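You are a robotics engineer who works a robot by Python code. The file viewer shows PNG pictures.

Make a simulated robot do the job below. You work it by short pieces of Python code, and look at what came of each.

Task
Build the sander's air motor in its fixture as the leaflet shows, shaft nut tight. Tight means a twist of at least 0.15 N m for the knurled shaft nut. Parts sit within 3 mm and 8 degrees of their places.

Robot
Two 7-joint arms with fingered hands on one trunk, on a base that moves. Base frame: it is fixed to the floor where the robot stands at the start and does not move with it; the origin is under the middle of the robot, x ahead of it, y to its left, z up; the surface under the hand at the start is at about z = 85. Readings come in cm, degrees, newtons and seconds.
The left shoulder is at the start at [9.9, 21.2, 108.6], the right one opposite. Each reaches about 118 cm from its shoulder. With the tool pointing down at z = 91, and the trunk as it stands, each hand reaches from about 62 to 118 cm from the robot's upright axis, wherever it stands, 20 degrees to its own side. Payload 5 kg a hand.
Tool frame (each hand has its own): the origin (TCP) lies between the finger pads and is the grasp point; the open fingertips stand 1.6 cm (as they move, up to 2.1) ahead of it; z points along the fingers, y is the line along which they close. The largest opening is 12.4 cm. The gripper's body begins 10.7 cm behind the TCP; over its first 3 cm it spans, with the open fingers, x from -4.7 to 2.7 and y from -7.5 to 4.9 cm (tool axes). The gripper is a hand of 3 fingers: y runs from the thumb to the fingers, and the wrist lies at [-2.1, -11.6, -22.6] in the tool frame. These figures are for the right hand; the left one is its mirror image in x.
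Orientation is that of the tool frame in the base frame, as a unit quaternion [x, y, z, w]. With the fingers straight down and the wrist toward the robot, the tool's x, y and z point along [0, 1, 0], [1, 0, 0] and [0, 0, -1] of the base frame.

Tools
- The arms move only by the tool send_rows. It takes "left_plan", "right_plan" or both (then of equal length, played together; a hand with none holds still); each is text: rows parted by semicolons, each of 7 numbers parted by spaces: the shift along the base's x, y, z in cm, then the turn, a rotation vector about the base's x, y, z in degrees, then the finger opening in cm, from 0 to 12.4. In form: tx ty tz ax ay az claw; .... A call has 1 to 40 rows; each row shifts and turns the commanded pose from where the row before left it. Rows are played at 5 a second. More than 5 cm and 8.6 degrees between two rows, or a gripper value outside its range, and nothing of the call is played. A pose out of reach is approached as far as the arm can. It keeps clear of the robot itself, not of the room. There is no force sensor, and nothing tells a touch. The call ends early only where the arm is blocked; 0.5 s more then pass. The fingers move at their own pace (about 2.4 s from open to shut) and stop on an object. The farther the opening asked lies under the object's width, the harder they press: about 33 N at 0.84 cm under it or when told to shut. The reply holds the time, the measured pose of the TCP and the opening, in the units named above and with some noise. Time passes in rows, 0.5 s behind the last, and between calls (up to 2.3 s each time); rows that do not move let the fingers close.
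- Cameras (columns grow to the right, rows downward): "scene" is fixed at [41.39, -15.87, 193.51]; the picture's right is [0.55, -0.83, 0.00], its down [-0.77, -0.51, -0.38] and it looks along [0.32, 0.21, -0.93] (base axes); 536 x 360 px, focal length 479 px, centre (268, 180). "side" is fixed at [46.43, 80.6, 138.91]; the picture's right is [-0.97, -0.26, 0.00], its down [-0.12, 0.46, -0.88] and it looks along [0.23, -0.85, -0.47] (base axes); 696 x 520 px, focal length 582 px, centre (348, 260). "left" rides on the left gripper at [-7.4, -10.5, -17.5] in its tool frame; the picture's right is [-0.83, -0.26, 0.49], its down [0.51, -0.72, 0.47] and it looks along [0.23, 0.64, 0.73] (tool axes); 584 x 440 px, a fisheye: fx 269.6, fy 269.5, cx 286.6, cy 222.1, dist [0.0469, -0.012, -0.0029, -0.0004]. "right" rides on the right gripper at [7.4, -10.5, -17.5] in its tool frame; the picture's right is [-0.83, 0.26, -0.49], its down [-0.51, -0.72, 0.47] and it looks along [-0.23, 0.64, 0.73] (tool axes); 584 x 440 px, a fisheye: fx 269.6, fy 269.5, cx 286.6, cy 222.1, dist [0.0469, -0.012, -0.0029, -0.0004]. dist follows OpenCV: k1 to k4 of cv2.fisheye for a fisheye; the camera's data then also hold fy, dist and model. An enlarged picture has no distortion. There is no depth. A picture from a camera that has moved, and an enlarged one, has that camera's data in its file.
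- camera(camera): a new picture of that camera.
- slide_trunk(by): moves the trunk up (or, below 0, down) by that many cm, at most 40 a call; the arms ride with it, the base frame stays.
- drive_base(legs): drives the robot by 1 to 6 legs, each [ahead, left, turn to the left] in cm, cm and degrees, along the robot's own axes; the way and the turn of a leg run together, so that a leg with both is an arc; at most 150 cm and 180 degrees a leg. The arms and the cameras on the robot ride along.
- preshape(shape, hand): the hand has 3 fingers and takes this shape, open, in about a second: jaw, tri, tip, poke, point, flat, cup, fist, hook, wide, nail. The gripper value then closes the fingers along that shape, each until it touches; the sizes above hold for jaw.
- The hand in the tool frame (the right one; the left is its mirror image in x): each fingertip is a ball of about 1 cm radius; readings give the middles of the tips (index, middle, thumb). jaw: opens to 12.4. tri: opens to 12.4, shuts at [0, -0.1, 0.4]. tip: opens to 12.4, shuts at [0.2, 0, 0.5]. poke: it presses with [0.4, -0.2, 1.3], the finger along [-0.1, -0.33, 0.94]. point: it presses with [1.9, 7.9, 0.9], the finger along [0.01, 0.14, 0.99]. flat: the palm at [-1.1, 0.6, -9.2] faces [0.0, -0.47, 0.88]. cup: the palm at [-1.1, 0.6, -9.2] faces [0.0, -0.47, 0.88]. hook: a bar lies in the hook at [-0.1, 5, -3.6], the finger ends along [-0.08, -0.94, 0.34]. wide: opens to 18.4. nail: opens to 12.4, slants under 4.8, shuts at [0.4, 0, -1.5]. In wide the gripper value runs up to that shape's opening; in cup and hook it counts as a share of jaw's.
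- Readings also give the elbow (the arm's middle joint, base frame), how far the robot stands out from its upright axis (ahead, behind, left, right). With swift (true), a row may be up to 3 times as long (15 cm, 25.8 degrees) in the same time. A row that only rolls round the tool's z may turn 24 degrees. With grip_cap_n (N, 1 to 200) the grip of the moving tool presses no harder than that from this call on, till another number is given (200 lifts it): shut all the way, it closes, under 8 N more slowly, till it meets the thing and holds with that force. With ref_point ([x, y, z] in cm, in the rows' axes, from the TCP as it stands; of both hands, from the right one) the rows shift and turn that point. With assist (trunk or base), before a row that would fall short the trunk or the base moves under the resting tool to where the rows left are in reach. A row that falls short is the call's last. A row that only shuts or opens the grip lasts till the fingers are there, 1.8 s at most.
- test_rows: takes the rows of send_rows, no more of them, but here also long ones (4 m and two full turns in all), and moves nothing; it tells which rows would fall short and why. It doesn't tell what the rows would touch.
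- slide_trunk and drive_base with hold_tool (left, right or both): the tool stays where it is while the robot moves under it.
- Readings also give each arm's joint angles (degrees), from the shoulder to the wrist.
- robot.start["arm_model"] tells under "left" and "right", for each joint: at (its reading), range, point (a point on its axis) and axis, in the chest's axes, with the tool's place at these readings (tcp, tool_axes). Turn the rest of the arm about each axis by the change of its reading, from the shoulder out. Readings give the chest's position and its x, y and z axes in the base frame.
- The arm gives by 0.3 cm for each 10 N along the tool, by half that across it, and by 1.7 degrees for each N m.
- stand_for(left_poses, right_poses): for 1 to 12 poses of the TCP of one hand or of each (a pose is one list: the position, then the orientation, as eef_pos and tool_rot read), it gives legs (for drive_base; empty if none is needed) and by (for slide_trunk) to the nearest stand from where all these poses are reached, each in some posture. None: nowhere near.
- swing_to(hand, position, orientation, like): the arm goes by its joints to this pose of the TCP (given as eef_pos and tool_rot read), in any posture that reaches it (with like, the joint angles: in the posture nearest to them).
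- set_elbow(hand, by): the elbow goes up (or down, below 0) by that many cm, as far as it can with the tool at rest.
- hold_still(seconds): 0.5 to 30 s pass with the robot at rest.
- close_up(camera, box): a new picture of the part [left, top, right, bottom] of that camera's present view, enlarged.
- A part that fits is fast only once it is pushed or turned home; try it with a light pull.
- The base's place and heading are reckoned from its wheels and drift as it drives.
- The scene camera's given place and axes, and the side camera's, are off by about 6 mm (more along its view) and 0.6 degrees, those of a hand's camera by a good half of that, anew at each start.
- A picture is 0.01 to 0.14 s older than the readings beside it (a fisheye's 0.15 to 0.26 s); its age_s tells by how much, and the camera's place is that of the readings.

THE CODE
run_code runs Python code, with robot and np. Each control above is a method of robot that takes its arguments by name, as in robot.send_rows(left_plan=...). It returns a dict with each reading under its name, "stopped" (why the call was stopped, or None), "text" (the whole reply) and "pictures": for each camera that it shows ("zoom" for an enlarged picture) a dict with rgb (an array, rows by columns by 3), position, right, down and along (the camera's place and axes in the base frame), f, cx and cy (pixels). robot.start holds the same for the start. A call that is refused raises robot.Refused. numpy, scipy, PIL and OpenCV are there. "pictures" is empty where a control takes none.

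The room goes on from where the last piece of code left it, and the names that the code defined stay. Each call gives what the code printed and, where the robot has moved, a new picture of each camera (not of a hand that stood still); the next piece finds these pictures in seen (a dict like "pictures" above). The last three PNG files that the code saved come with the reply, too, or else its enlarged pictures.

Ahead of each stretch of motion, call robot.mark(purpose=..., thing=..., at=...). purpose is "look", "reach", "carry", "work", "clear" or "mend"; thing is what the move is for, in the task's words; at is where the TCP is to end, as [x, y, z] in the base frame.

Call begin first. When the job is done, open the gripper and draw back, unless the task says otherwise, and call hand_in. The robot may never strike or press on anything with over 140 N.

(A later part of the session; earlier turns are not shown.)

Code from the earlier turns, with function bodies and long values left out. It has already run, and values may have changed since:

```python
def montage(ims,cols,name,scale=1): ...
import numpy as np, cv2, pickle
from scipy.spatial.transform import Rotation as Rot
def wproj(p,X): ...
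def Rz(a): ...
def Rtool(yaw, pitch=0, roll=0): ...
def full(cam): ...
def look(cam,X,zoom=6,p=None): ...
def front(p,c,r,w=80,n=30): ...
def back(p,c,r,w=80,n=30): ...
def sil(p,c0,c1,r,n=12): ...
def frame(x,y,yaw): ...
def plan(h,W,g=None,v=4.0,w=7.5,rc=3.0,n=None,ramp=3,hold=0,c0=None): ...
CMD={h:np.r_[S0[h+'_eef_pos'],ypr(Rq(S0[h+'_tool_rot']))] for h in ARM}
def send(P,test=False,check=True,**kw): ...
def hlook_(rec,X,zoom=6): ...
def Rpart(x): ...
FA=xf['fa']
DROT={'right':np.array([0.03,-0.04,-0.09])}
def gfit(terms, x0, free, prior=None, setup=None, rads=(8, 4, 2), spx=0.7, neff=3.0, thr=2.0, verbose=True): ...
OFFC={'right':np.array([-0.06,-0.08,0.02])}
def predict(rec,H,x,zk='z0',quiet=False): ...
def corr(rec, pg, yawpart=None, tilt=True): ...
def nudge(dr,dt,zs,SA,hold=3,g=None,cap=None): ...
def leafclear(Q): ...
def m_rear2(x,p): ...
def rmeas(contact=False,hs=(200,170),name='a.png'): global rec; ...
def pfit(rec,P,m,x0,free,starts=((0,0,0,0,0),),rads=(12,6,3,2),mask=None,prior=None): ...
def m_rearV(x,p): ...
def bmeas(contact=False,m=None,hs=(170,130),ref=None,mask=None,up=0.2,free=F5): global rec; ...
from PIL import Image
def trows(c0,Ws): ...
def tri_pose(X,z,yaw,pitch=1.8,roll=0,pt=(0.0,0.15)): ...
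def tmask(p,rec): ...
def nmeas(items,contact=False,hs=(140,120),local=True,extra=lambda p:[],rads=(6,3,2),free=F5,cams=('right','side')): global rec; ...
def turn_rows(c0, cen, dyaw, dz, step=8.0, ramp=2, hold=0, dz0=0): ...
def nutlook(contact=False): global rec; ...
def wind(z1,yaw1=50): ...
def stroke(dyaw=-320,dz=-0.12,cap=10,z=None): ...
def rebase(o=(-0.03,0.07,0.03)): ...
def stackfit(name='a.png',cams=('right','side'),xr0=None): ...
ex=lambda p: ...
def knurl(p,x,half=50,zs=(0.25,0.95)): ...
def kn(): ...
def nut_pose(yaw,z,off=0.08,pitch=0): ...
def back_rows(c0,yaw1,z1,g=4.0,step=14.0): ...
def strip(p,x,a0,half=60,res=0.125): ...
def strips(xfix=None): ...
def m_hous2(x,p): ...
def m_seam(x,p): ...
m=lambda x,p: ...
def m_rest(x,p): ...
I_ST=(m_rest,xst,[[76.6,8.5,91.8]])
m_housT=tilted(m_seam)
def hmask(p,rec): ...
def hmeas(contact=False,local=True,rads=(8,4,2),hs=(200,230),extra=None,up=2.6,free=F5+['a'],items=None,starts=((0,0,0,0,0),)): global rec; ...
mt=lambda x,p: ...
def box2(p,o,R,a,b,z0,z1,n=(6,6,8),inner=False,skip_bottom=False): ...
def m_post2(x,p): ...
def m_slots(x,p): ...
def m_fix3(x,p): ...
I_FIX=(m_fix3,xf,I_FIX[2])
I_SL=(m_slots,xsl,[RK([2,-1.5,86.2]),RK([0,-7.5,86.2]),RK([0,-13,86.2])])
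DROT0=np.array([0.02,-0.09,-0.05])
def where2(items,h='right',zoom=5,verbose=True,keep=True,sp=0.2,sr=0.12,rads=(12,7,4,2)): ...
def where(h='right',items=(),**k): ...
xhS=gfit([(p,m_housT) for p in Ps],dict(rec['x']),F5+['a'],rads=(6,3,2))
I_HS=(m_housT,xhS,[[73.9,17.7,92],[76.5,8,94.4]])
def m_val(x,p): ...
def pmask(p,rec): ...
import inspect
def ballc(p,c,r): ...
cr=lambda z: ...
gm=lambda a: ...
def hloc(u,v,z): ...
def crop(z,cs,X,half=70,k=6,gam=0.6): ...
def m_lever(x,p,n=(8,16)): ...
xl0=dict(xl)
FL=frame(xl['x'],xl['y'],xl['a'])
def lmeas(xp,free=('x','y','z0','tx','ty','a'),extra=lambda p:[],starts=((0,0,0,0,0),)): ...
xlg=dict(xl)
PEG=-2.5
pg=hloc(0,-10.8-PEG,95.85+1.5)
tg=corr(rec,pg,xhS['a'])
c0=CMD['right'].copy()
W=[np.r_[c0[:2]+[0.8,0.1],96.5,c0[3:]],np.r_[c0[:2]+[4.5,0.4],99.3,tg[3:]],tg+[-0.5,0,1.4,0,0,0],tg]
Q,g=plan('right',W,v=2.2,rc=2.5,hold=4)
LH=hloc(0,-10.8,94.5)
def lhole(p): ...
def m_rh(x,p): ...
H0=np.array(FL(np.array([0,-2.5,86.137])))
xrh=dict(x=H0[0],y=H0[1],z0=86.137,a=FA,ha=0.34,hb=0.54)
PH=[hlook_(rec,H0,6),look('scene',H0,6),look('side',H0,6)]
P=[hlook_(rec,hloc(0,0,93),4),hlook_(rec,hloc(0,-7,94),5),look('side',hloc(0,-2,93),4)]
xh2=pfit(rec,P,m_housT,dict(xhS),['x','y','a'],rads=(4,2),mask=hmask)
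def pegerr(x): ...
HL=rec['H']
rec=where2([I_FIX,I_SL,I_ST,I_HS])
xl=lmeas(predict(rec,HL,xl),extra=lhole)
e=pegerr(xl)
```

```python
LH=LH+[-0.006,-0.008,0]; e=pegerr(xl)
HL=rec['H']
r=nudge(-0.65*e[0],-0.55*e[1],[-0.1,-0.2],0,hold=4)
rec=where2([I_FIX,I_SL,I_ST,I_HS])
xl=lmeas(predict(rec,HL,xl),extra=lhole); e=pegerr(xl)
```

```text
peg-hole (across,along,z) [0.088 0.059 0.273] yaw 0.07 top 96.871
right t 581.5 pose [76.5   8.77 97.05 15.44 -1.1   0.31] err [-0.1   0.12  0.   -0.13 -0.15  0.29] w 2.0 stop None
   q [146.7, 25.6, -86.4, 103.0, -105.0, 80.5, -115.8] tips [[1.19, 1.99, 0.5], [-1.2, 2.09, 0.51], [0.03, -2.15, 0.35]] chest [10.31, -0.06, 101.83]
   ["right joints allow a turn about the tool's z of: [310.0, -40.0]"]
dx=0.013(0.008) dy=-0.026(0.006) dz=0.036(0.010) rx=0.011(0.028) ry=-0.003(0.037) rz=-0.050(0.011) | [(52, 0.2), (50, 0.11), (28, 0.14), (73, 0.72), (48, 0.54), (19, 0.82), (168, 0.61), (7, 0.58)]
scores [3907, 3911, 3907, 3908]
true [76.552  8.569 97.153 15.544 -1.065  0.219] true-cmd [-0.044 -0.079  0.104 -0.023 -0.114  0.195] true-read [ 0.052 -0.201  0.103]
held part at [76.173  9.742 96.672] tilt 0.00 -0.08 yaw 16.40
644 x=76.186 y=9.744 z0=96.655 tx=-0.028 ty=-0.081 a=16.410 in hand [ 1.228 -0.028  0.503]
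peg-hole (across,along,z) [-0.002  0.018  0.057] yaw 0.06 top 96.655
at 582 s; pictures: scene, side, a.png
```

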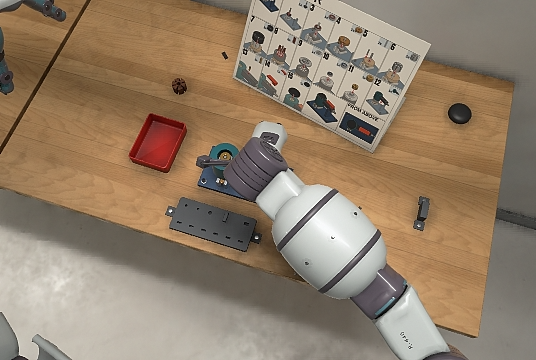

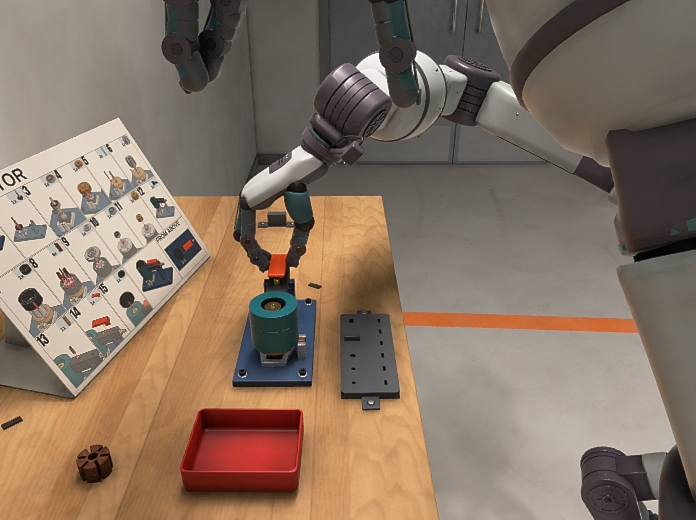

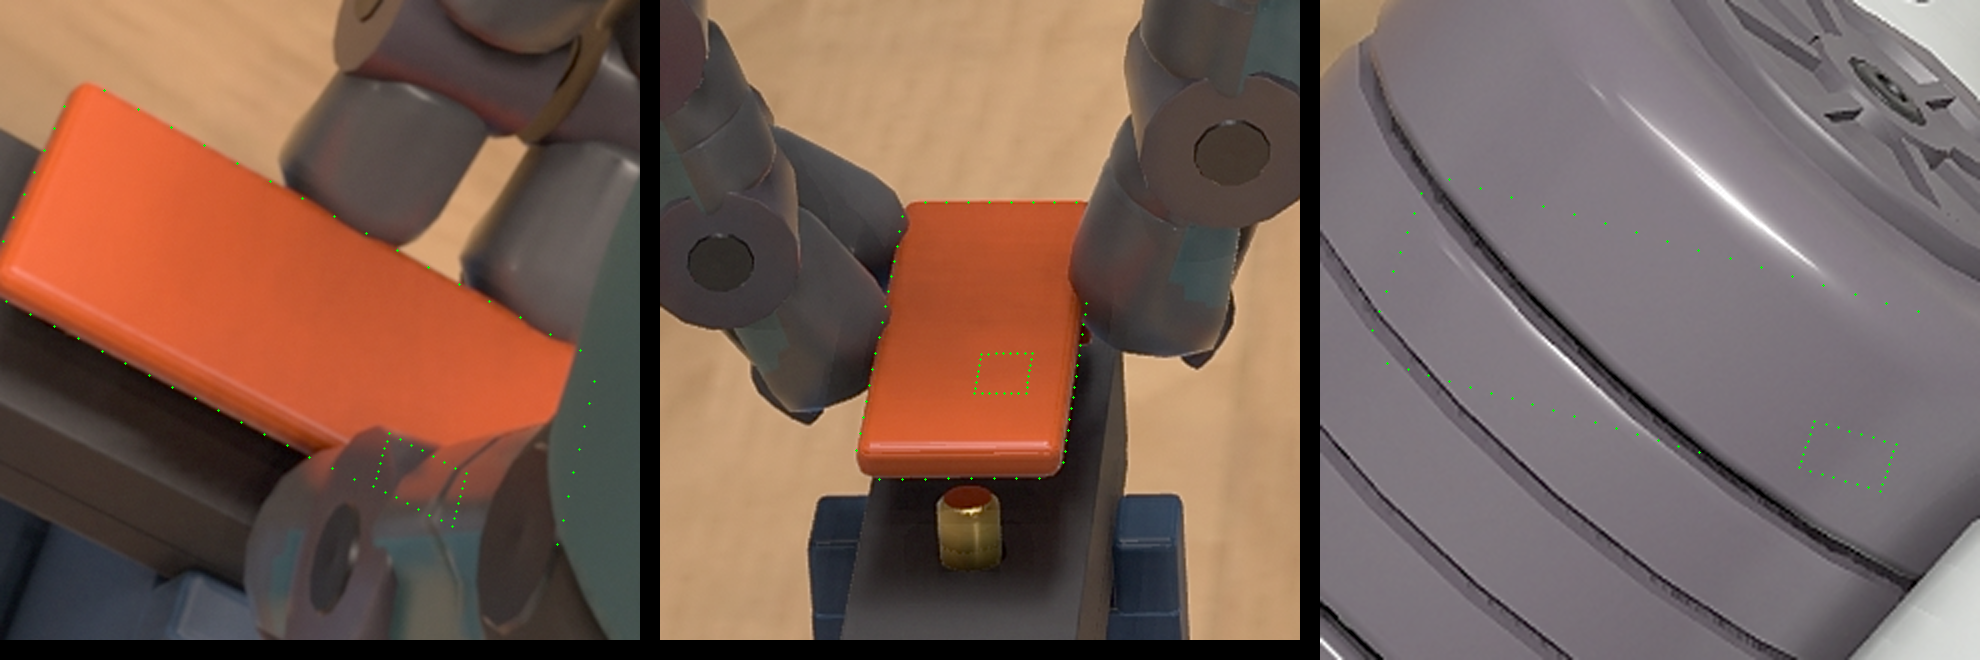

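```python
HL=rec['H']
r=nudge(0,0,[-0.15,-0.3,-0.45,-0.55],0,hold=4)
rec=where2([I_FIX,I_SL,I_ST,I_HS])
xl=lmeas(predict(rec,HL,xl),extra=lhole); e=pegerr(xl)
```

```text
right t 583.2 pose [76.67  8.67 96.67 15.44 -1.1   0.31] err [ 0.07  0.02  0.17 -0.13 -0.15  0.29] w 2.0 stop None
   q [146.4, 25.7, -86.6, 103.2, -105.4, 80.3, -115.7] tips [[1.19, 1.99, 0.5], [-1.2, 2.09, 0.51], [0.03, -2.15, 0.35]] chest [10.31, -0.06, 101.83]
   ["right joints allow a turn about the tool's z of: [310.0, -40.0]"]
dx=-0.005(0.008) dy=-0.024(0.005) dz=0.015(0.010) rx=0.076(0.028) ry=-0.005(0.035) rz=0.015(0.011) | [(52, 0.09), (52, 0.16), (1, 0.31), (24, 0.16), (66, 0.68), (48, 0.67), (16, 0.63), (165, 0.62), (3, 0.35)]
scores [3658, 3636, 3663, 3658]
true [76.596  8.51  96.666 15.563 -1.062  0.207] true-cmd [-0.    -0.137  0.168 -0.004 -0.111  0.183] true-read [-0.074 -0.16  -0.004]
held part at [76.23   9.685 96.168] tilt -0.04 -0.09 yaw 16.43
617 x=76.223 y=9.682 z0=96.184 tx=-0.036 ty=-0.054 a=16.459 in hand [ 1.226 -0.036  0.488]
peg-hole (across,along,z) [ 0.017 -0.052 -0.414] yaw 0.11 top 96.184
at 583 s; pictures: scene, right, side, a.png
```

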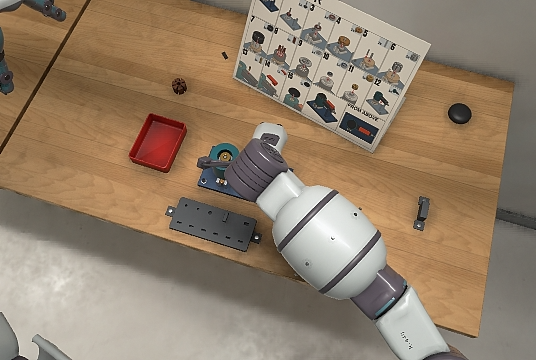

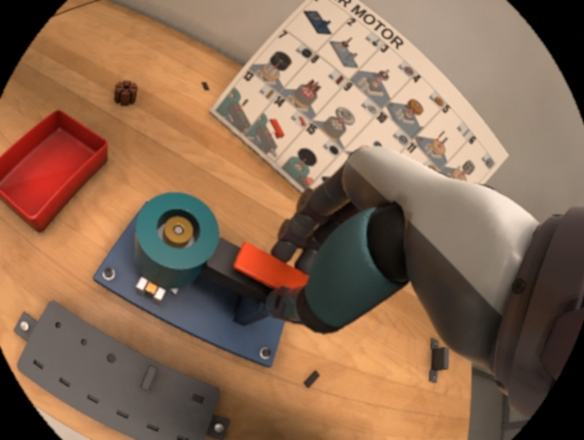

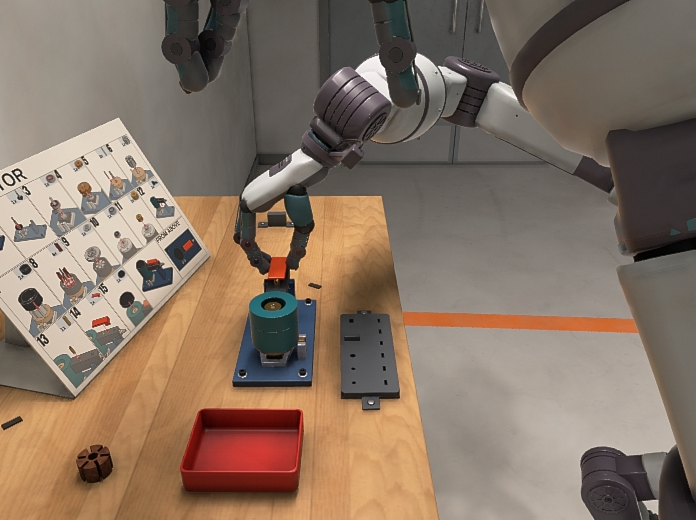

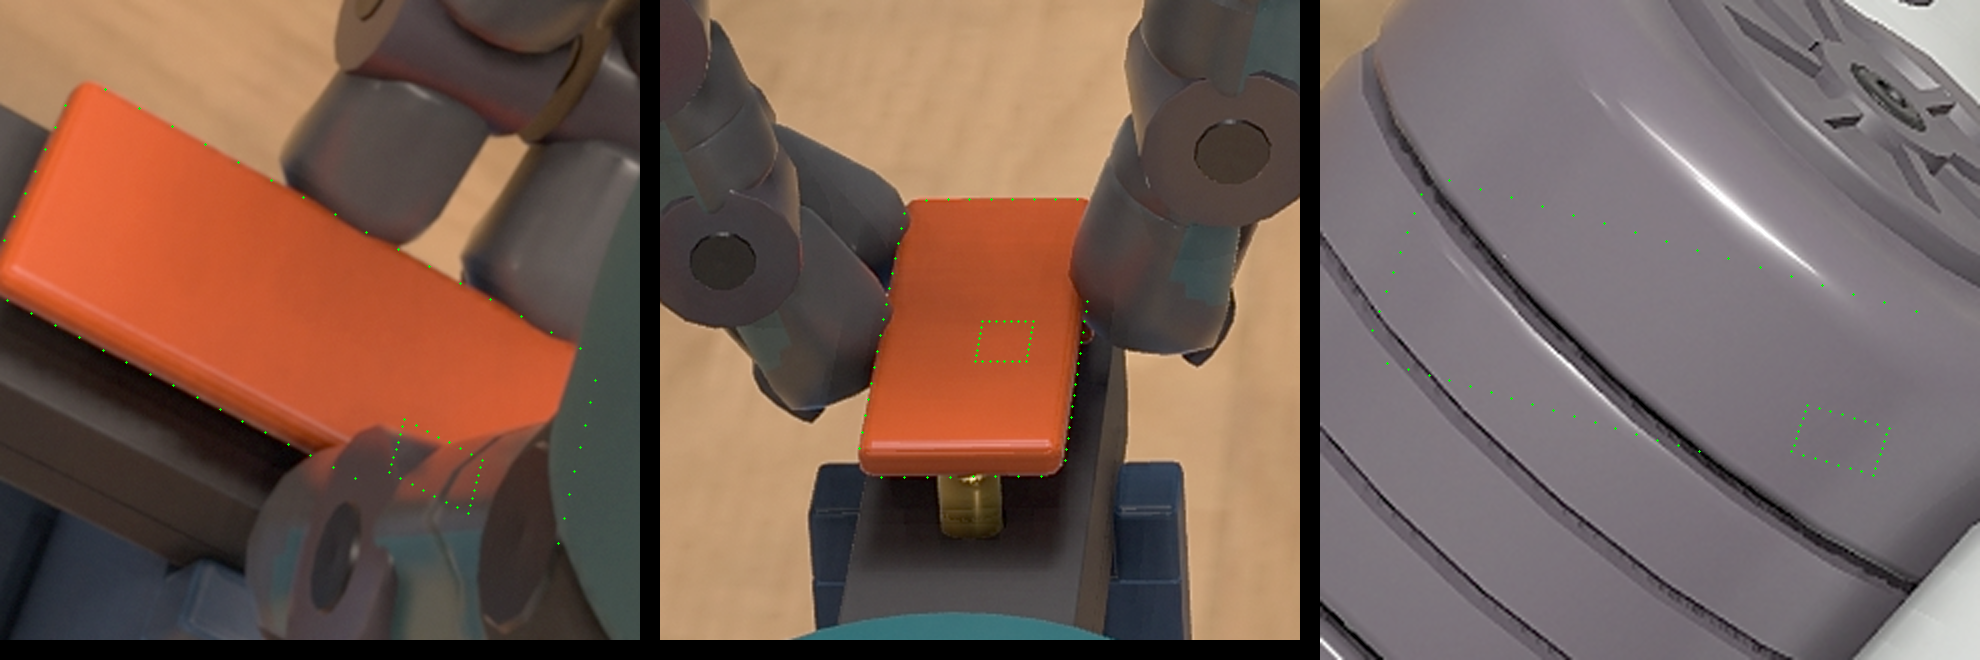

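```python
HL=rec['H']
r=nudge(-0.015,0.03,[-0.15,-0.3,-0.45,-0.55],0,hold=4)
rec=where2([I_FIX,I_SL,I_ST,I_HS])
xl=lmeas(predict(rec,HL,xl),extra=lhole); e=pegerr(xl)
```

```text
right t 584.9 pose [76.51  8.75 96.25 15.53 -0.96  0.13] err [-0.07  0.07  0.3  -0.04 -0.01  0.11] w 2.09 stop None
   q [146.1, 25.7, -86.7, 103.5, -105.8, 80.1, -115.4] tips [[1.29, 2.05, 0.47], [-1.35, 2.14, 0.42], [-0.04, -1.99, 0.39]] chest [10.28, -0.07, 101.83]
   ["right joints allow a turn about the tool's z of: [310.0, -40.0]"]
dx=0.015(0.007) dy=0.001(0.005) dz=0.042(0.010) rx=0.015(0.028) ry=0.096(0.037) rz=-0.085(0.010) | [(52, 0.09), (47, 0.1), (23, 0.08), (63, 0.71), (48, 0.51), (10, 0.36), (166, 0.67)]
scores [3530, 3570, 3552, 3561]
true [76.551  8.561 96.24  15.574 -1.015  0.238] true-cmd [-0.031 -0.117  0.291  0.008 -0.063  0.214] true-read [ 0.041 -0.189 -0.01 ]
held part at [76.178  9.733 95.758] tilt 0.01 -0.09 yaw 16.47
623 x=76.197 y=9.727 z0=95.833 tx=-1.128 ty=-0.231 a=16.411 in hand [ 1.216 -0.02   0.412]
peg-hole (across,along,z) [-0.002 -0.041 -0.717] yaw 0.06 top 95.833
at 585 s; pictures: scene, right, side, a.png
```

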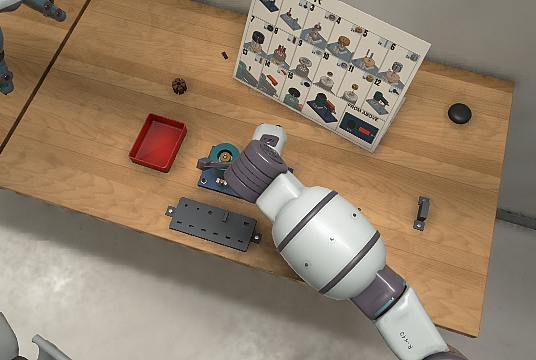

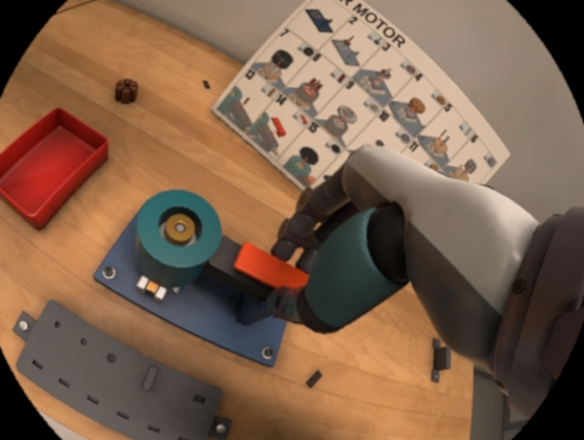

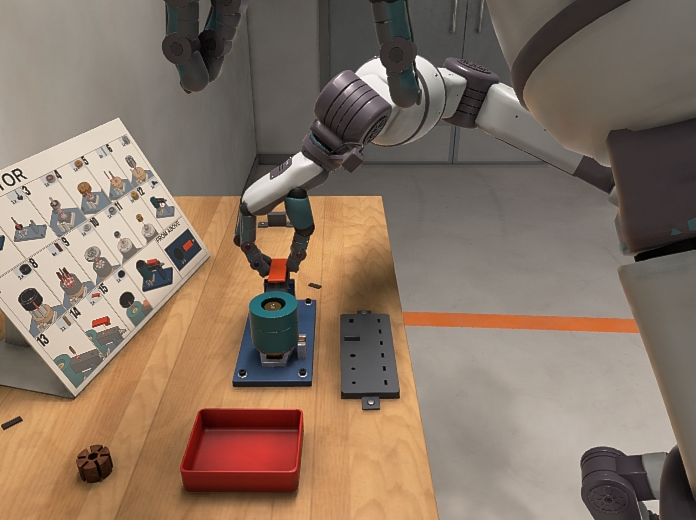

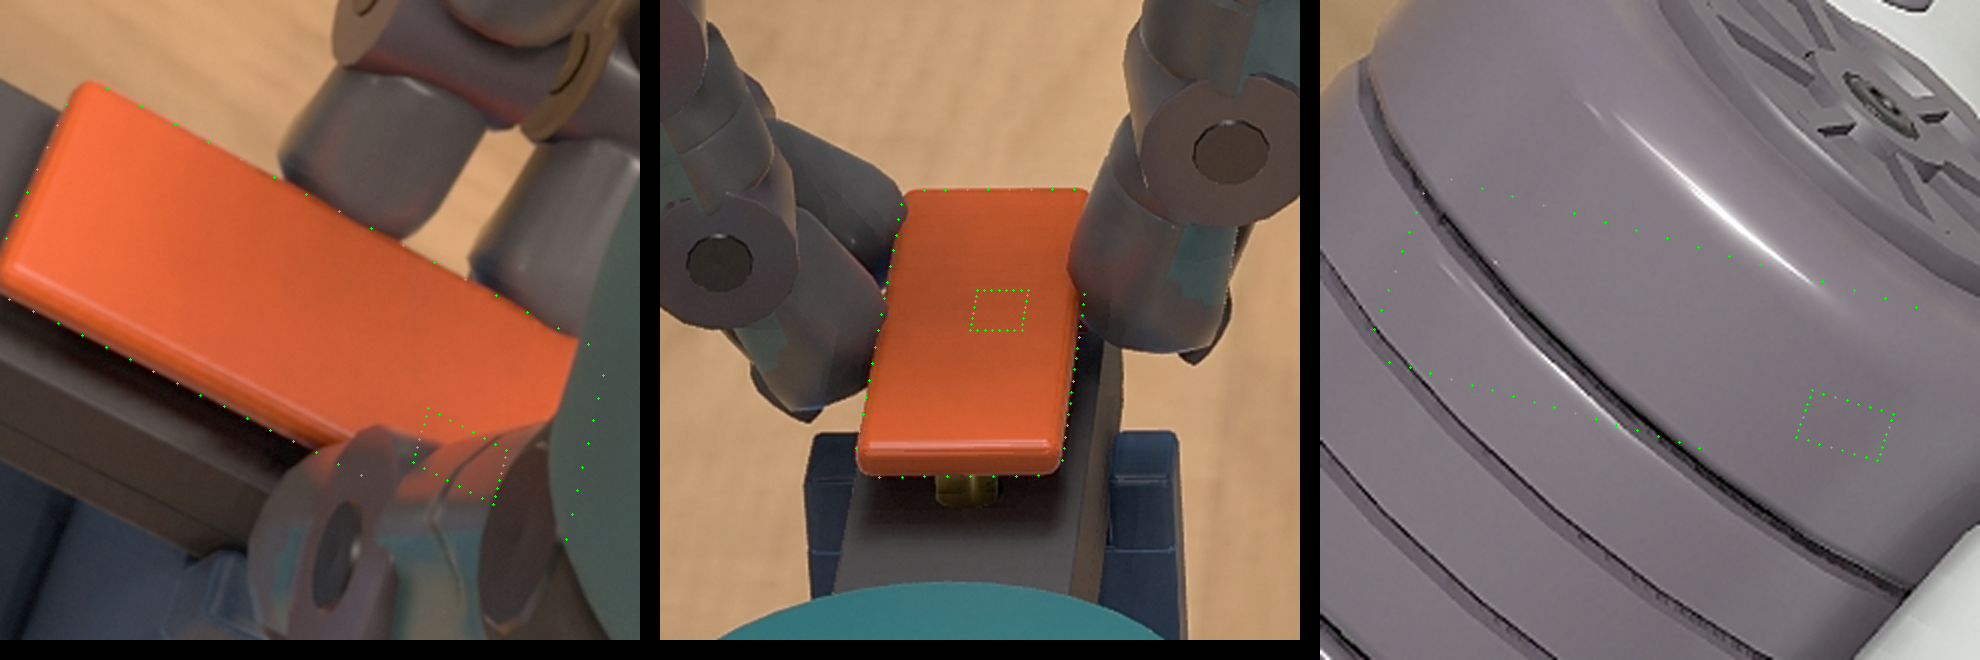

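```python
XC=np.array([120,-22.5,86.0])
ims=[gm(look('scene',XC,6)['rgb'])]
try: ims.append(gm(hlook_(rec,XC,6)['rgb']))
except Exception as e: print(e)
ims.append(full('right')['rgb'])
print([ (c,wproj(full(c),XC[None])) for c in ('scene','side')])
p2=robot.close_up(camera='scene',box=[268,75,312,105])['pictures']['zoom']['rgb']
ims.append(gm(p2))
montage(ims,2,'a.png',1.6)
```

```text
[('scene', array([[460.551, 114.355]])), ('side', array([[148.737, 213.374]]))]
at 585 s; pictures: a.png
```

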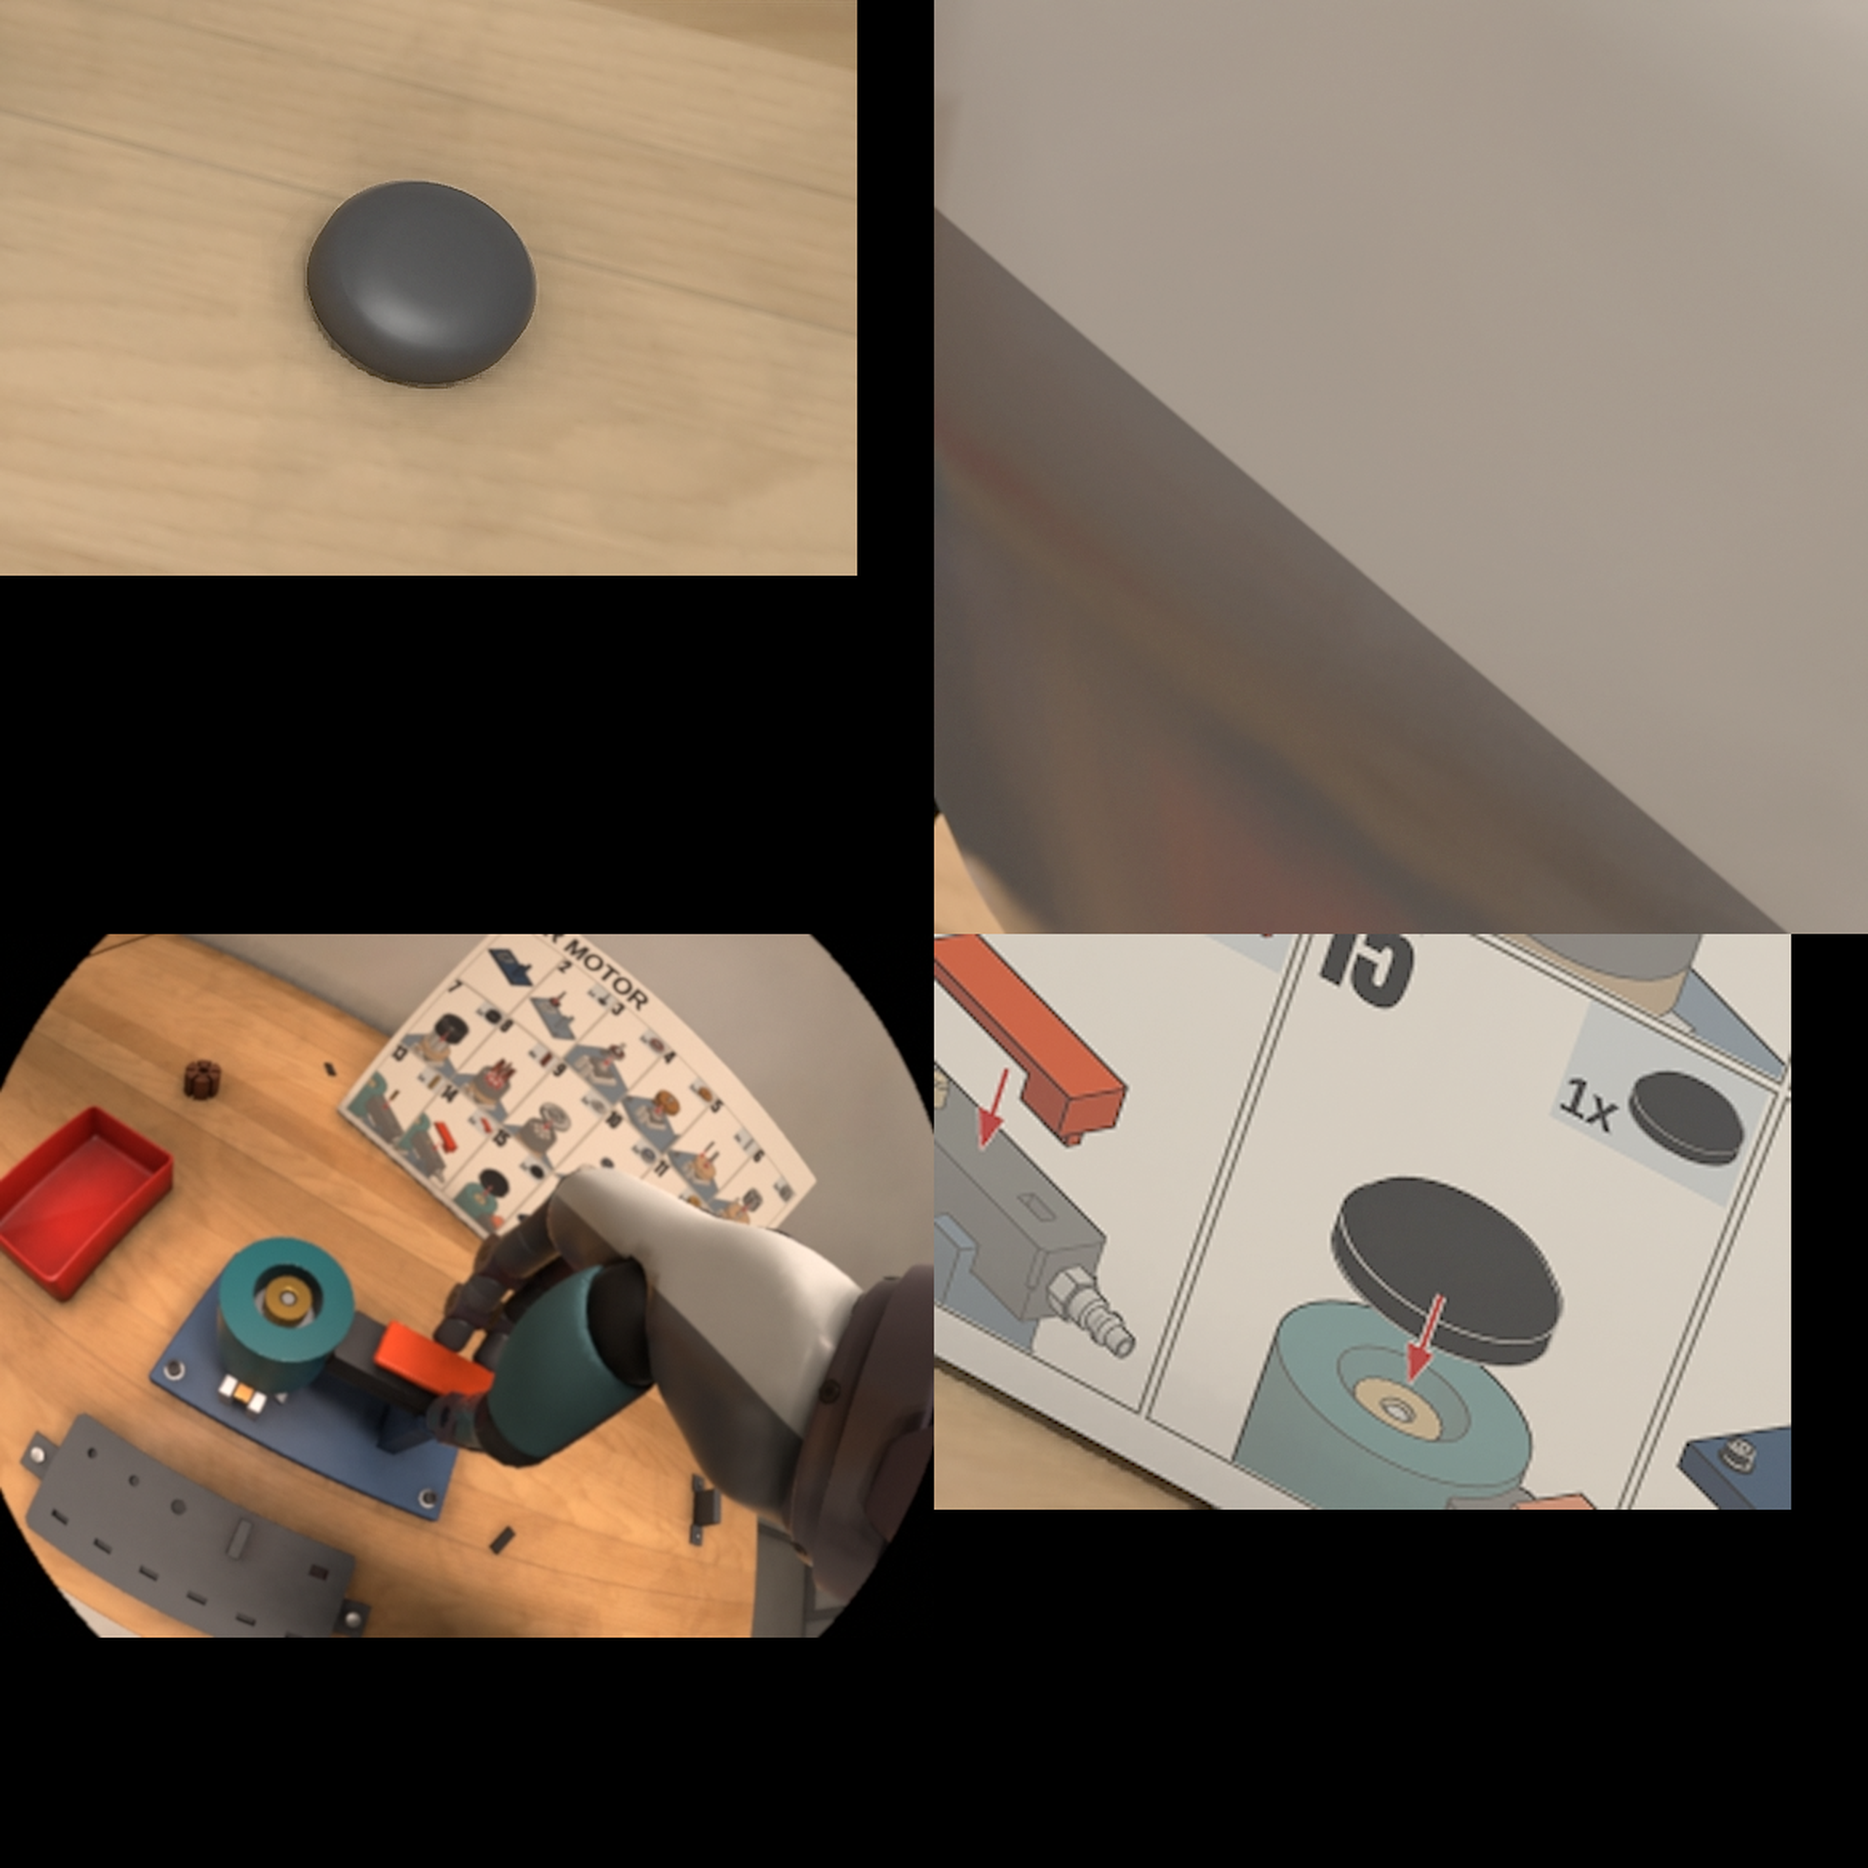

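```python
def m_cap(x,p):
    c=np.array([x['x'],x['y'],x['z0']])
    return [front(p,c+[0,0,x['h0']],x['r']),back(p,c+[0,0,x['h1']],x['r'])]
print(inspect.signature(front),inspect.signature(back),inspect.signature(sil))
zc=look('scene',XC,6)
xc=dict(x=120,y=-22.5,z0=84.99,h0=0.4,h1=1.2,r=3.0)
try:
    xc=gfit([(zc,m_cap)],xc,['x','y','r','h1'],rads=(16,8,4,2)); print(xc)
    Image.fromarray(crop(zc,m_cap(xc,zc),XC,half=100,k=5)).save('a.png')
except Exception as e: print('ERR',e)
def quat(yaw,pitch,roll): return list(Rot.from_matrix(Rtool(yaw,pitch,roll)).as_quat())
for yaw in (-30,-15,0,15):
    ps=[[119.8,-22.3,86.7]+quat(yaw,1,0),[119.8,-22.3,95]+quat(yaw,1,0)]
    s=robot.stand_for(right_poses=ps); print(yaw,s['text'] if s else None)
    s=robot.stand_for(right_poses=ps+[[73.9,17.7,96.3]+quat(16,1,0)]); print(yaw,s['text'] if s else None)
```

```text
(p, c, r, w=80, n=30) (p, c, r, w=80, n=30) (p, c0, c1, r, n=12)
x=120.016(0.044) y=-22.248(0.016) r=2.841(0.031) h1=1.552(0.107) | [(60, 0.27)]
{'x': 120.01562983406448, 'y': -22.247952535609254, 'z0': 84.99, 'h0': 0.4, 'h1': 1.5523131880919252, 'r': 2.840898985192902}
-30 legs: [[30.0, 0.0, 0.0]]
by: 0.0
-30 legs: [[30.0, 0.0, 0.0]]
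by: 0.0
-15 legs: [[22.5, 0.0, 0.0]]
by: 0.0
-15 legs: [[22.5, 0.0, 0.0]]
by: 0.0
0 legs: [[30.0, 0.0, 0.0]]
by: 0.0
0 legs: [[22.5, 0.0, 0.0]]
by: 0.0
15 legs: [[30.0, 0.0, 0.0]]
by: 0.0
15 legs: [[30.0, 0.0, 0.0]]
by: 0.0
at 585 s; pictures: scene, side, a.png
```

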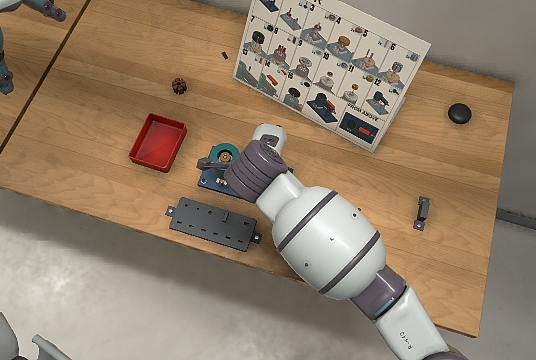

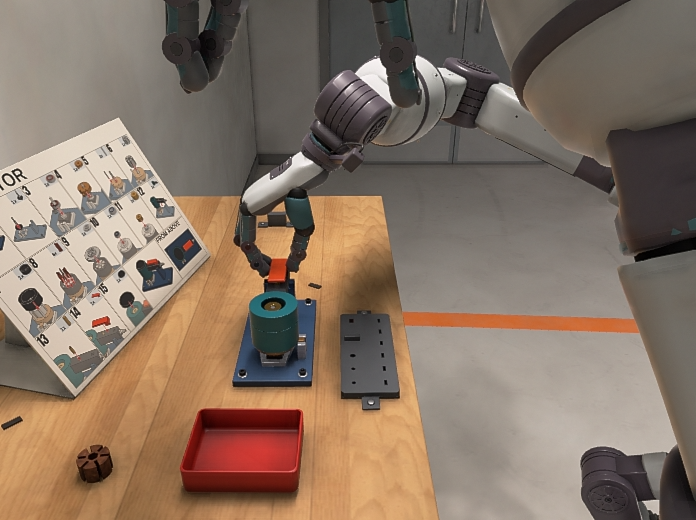

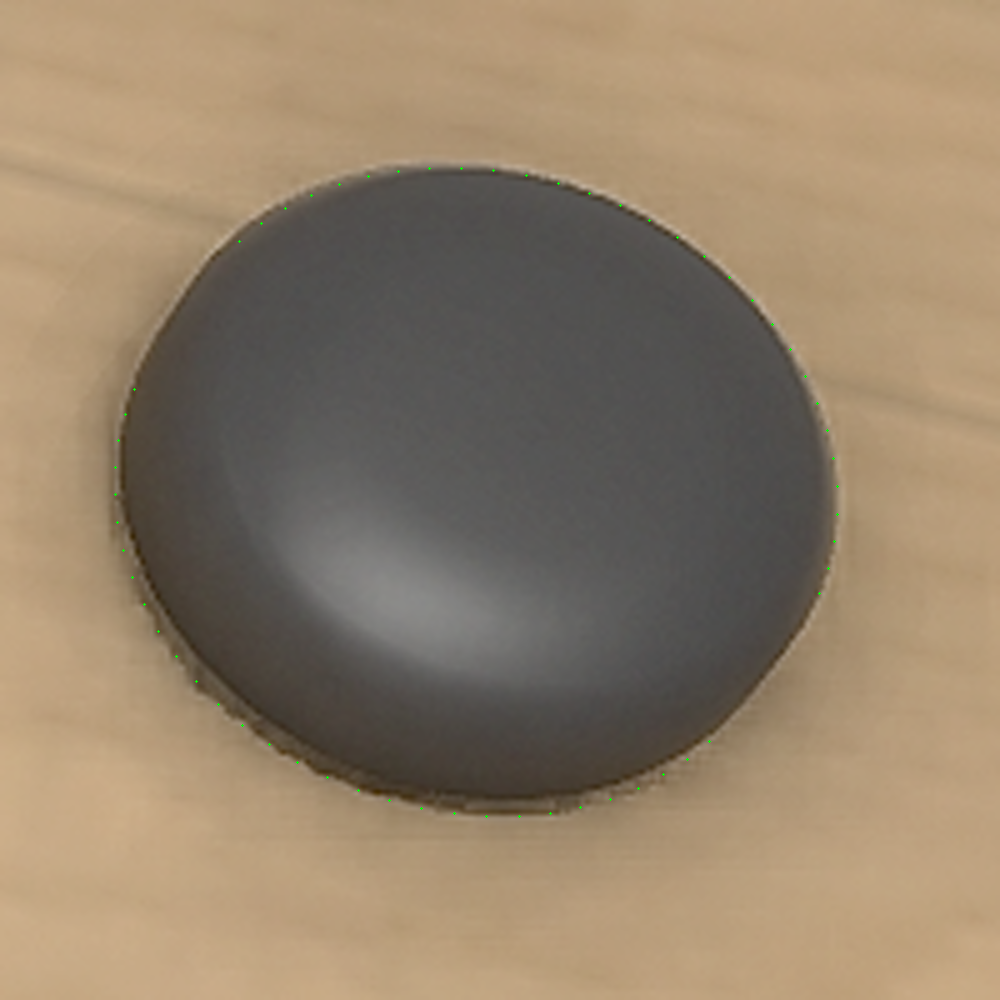

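```python
c0=CMD['right'].copy()
def rows_txt(Ws,c0,g=8):
    out=[];a=c0
    for b in Ws:
        rv=np.degrees(Rot.from_matrix(Rtool(*b[3:])@Rtool(*a[3:]).T).as_rotvec()); out.append(' '.join('%.3f'%v for v in np.r_[b[:3]-a[:3],rv,g])); a=b
    return '; '.join(out)
for D in (11,13,15,17):
    for yaw in (0,8,16):
        S=np.array([D,0,0,0,0,0])
        Ws=[c0+[0,0,4,0,0,0],np.array([100,-24,98,yaw,1,0])-S,np.array([120,-22.3,93,yaw,1,0])-S,np.array([120,-22.3,86.5,yaw,1,0])-S,np.array([118,-23,93,yaw,1,0])-S,np.array([92,-22,100,yaw,1,0])-S,np.array([73.9,17.7,100,16,1,0])-S,np.array([73.9,17.7,96,16,1,0])-S]
        t=robot.test_rows(right_plan=rows_txt(Ws,c0)); print(D,yaw,t['text'][:230].replace('\n',' | '))
```

```text
11 0 every row is in reach | right fingertips at the last pose, as now bent (base frame): [[64.5, 19.6, 95.6], [65.3, 17.1, 95.7], [61.0, 17.2, 95.6]]
11 8 every row is in reach | right fingertips at the last pose, as now bent (base frame): [[64.5, 19.6, 95.6], [65.3, 17.1, 95.7], [61.0, 17.2, 95.6]]
11 16 right hand would fall short: row 3, 4, 5 (row 3: joint 7 at its end (1 is at the shoulder); short by 1.8 cm and 0.0 degrees; another posture of the arm reaches the last pose; with assist the robot looks for a place from which the 
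13 0 every row is in reach | right fingertips at the last pose, as now bent (base frame): [[62.5, 19.6, 95.6], [63.3, 17.1, 95.7], [59.0, 17.2, 95.6]]
13 8 every row is in reach | right fingertips at the last pose, as now bent (base frame): [[62.5, 19.6, 95.6], [63.3, 17.1, 95.7], [59.0, 17.2, 95.6]]
13 16 every row is in reach | right fingertips at the last pose, as now bent (base frame): [[62.5, 19.6, 95.6], [63.3, 17.1, 95.7], [59.0, 17.2, 95.6]]
15 0 every row is in reach | right fingertips at the last pose, as now bent (base frame): [[60.5, 19.6, 95.6], [61.3, 17.1, 95.7], [57.0, 17.2, 95.6]]
15 8 every row is in reach | right fingertips at the last pose, as now bent (base frame): [[60.5, 19.6, 95.6], [61.3, 17.1, 95.7], [57.0, 17.2, 95.6]]
15 16 every row is in reach | right fingertips at the last pose, as now bent (base frame): [[60.5, 19.6, 95.6], [61.3, 17.1, 95.7], [57.0, 17.2, 95.6]]
17 0 every row is in reach | right fingertips at the last pose, as now bent (base frame): [[58.5, 19.6, 95.6], [59.3, 17.1, 95.7], [55.0, 17.2, 95.6]]
17 8 every row is in reach | right fingertips at the last pose, as now bent (base frame): [[58.5, 19.6, 95.6], [59.3, 17.1, 95.7], [55.0, 17.2, 95.6]]
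17 16 every row is in reach | right fingertips at the last pose, as now bent (base frame): [[58.5, 19.6, 95.6], [59.3, 17.1, 95.7], [55.0, 17.2, 95.6]]
at 585 s; pictures: scene, side
```

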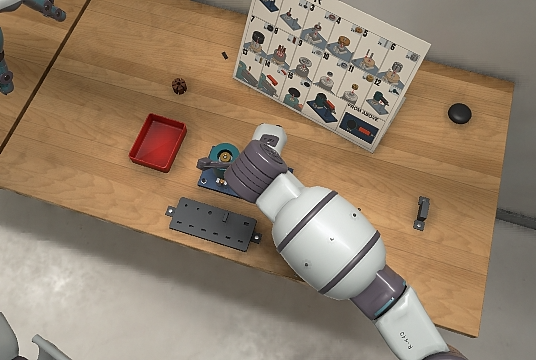

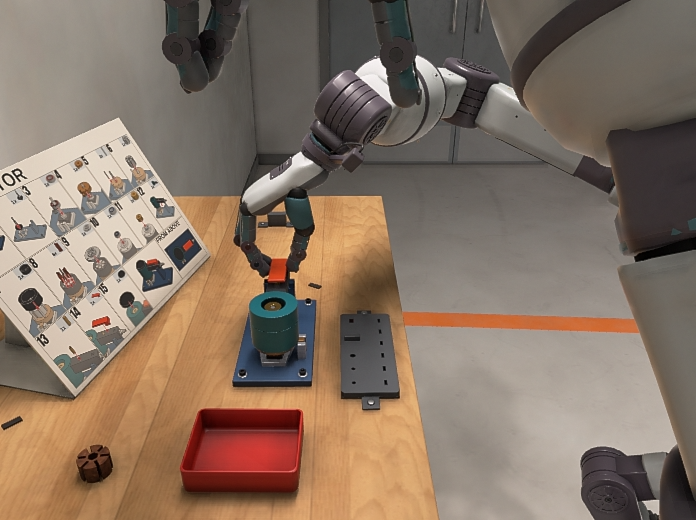

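```python
robot.mark(purpose='clear',thing='lever',at=[76.6,8.5,100.0])
c0=CMD['right'].copy()
Q=np.array([c0+[0,0,z,0,0,0] for z in (0.1,0.2,0.25,0.6,1.6,3.0)])
r=send({'right':(Q,np.array([3.0,4.0,4.6,5,5.5,6]))},grip_cap_n=10)
rec=where2([I_FIX,I_SL,I_ST,I_HS])
xl=lmeas(dict(xl,z0=95.83),extra=lhole); e=pegerr(xl)
```

```text
right t 587.1 pose [76.55  8.68 98.99 15.44 -1.12  0.15] err [-0.03  0.    0.04 -0.13 -0.17  0.13] w 5.76 stop None
   q [148.0, 25.4, -86.0, 102.0, -103.5, 80.9, -116.7] tips [[1.16, 4.03, 0.51], [-1.2, 3.91, 0.59], [0.0, -4.06, 0.38]] chest [10.27, -0.05, 102.1]
   ["right joints allow a turn about the tool's z of: [150.0, -40.0]"]
dx=0.062(0.010) dy=0.035(0.006) dz=-0.594(0.014) rx=-0.361(0.031) ry=0.464(0.042) rz=-0.012(0.013) | [(38, 0.55), (48, 0.32), (24, 0.85), (46, 0.3), (33, 0.51), (32, 0.97), (135, 0.76), (5, 0.59)]
scores [2766, 2769, 2766, 2784]
true [76.603  8.57  98.536 15.575 -1.62   0.093] true-cmd [ 0.021 -0.108 -0.413  0.009 -0.668  0.069] true-read [ 0.053 -0.11  -0.454]
954 x=76.214 y=9.720 z0=95.879 tx=-0.493 ty=0.235 a=16.458 in hand [1.208 0.01  2.66 ]
peg-hole (across,along,z) [ 0.005 -0.025 -0.703] yaw 0.11 top 95.879
at 587 s; pictures: scene, right, side, a.png
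```

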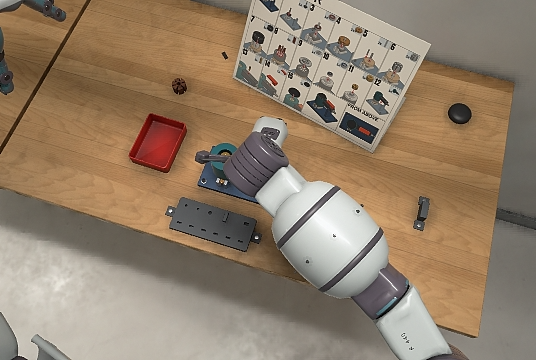

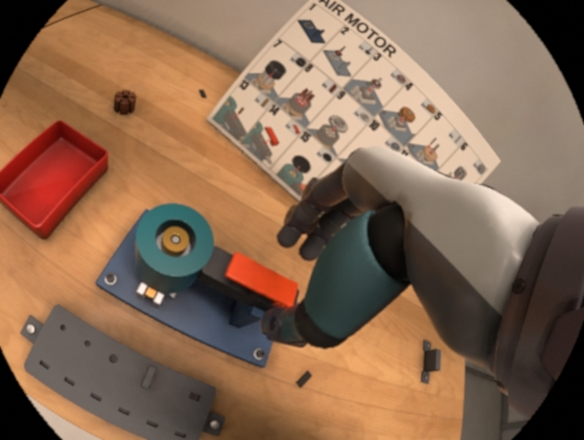

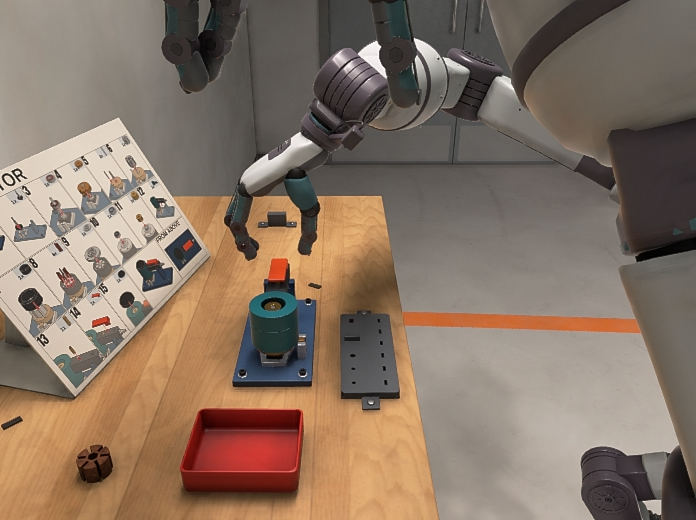

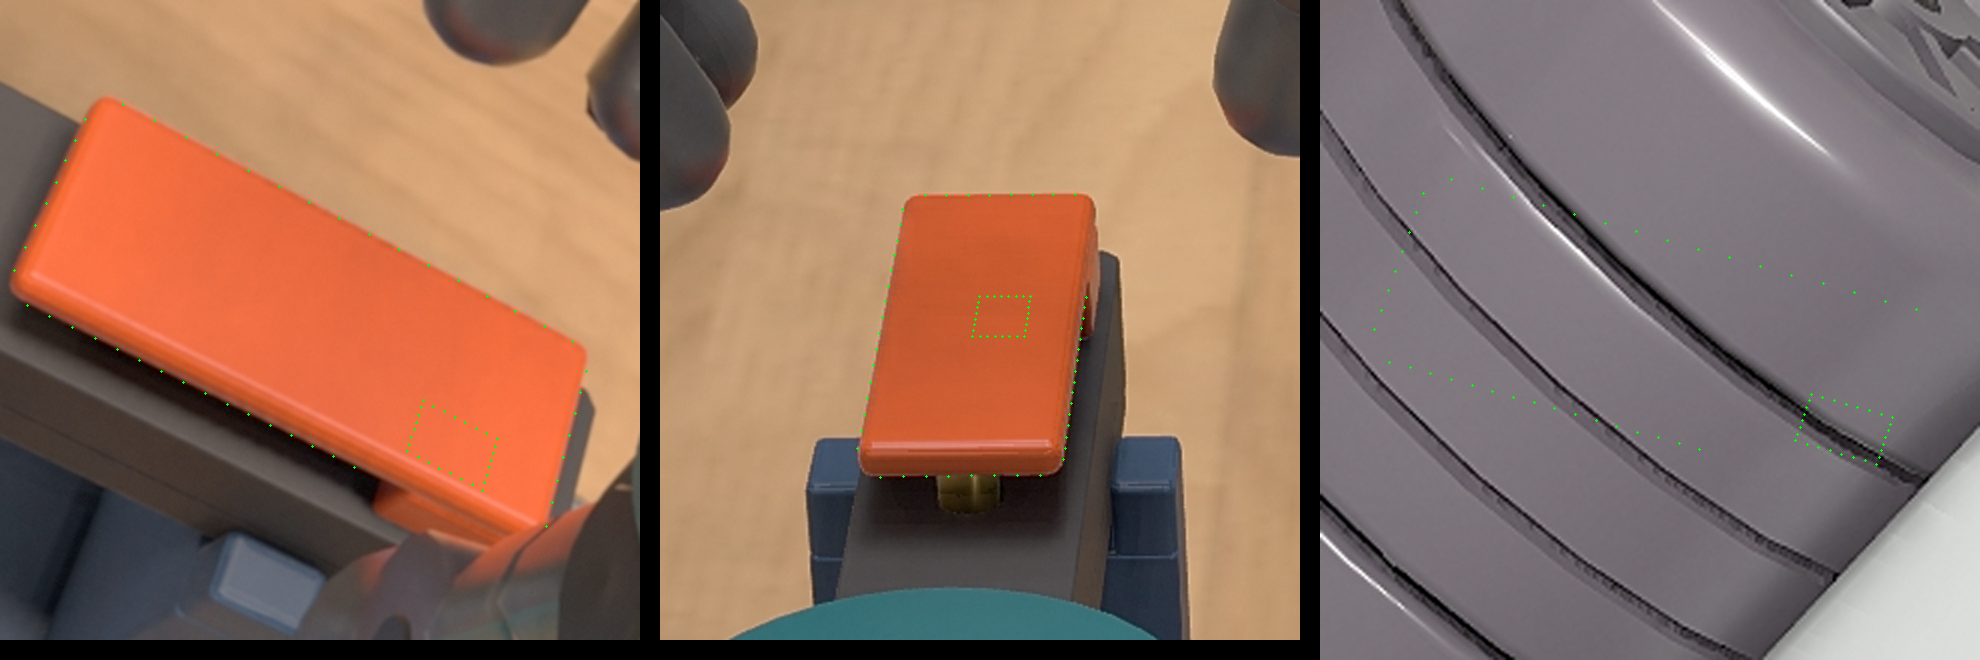

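```python
OFFC['right']=np.array([-0.02,-0.1,0.06]); DROT['right']=DROT0.copy()
robot.mark(purpose='reach',thing='cap',at=[120.0,-22.3,86.7])
c0=CMD['right'].copy()
tg=np.array([92,-24,98,9,1,0.0])
Q,g=plan('right',[np.array([78,1,100.5,14,0,0]),np.array([85,-17,100,10,1,0]),tg],g=7.6,v=4.2,rc=6); print(len(Q),leafclear(Q).min())
Q2=np.array([tg+[d,0,0,0,0,0] for d in range(0,17,2)]); print(leafclear(Q2))
r=send({'right':(Q,g)})
r=robot.drive_base(legs=[[14,0,0]]); print(r['stopped']); print(r['text'])
```

```text
12 11.1
[11.7 11.1 10.8 10.7 10.8 10.8 10.8 11.  11.4]
right t 590.0 pose [ 91.84 -24.05  98.03   9.33   0.98   0.08] err [-0.16 -0.05  0.03  0.33 -0.02  0.08] w 7.6 stop None
   q [142.8, 47.0, -85.3, 87.0, -101.8, 71.9, -147.2] tips [[1.2, 4.84, 0.54], [-1.21, 4.79, 0.56], [-0.18, -4.93, 0.42]] chest [10.26, 0.02, 102.07]
   ["right joints allow a turn about the tool's z of: [140.0, -20.0]"]
None
t: 591.9
left_eef_pos: [73.87, 42.12, 131.13]
left_tool_rot: [0.641, 0.766, 0.033, 0.028]
left_gripper_width: 12.37
left_shape: jaw
left_fingertips: [[-0.88, 7.1, 0.37], [1.54, 7.18, 0.52], [0.03, -7.22, 0.21]]
left_joint angles: [166.9, 63.2, -64.4, 98.5, 85.0, -115.2, 40.1]
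left_elbow: [44.08, 62.46, 116.71]
right_eef_pos: [105.78, -23.82, 98.09]
right_tool_rot: [0.646, 0.763, 0.008, 0.005]
right_gripper_width: 7.6
right_shape: tri
right_fingertips: [[1.2, 4.84, 0.54], [-1.21, 4.79, 0.56], [-0.18, -4.93, 0.42]]
right_joint angles: [142.8, 46.9, -85.3, 87.0, -101.9, 71.9, -147.2]
right_elbow: [60.04, -53.37, 108.77]
trunk travel left (down, up): [-19.9, 36.5]
robot x, y, heading: [13.93, 0.16, 0.1]
stands out: [100.8, 30.5, 71.3, 62.0]
chest position: [24.03, 0.01, 102.07]
chest axes: [[0.7657, 0.0019, -0.6432], [-0.0025, 1.0, 0.0], [0.6432, 0.0016, 0.7657]]
at 592 s; pictures: scene, right, left, side
```

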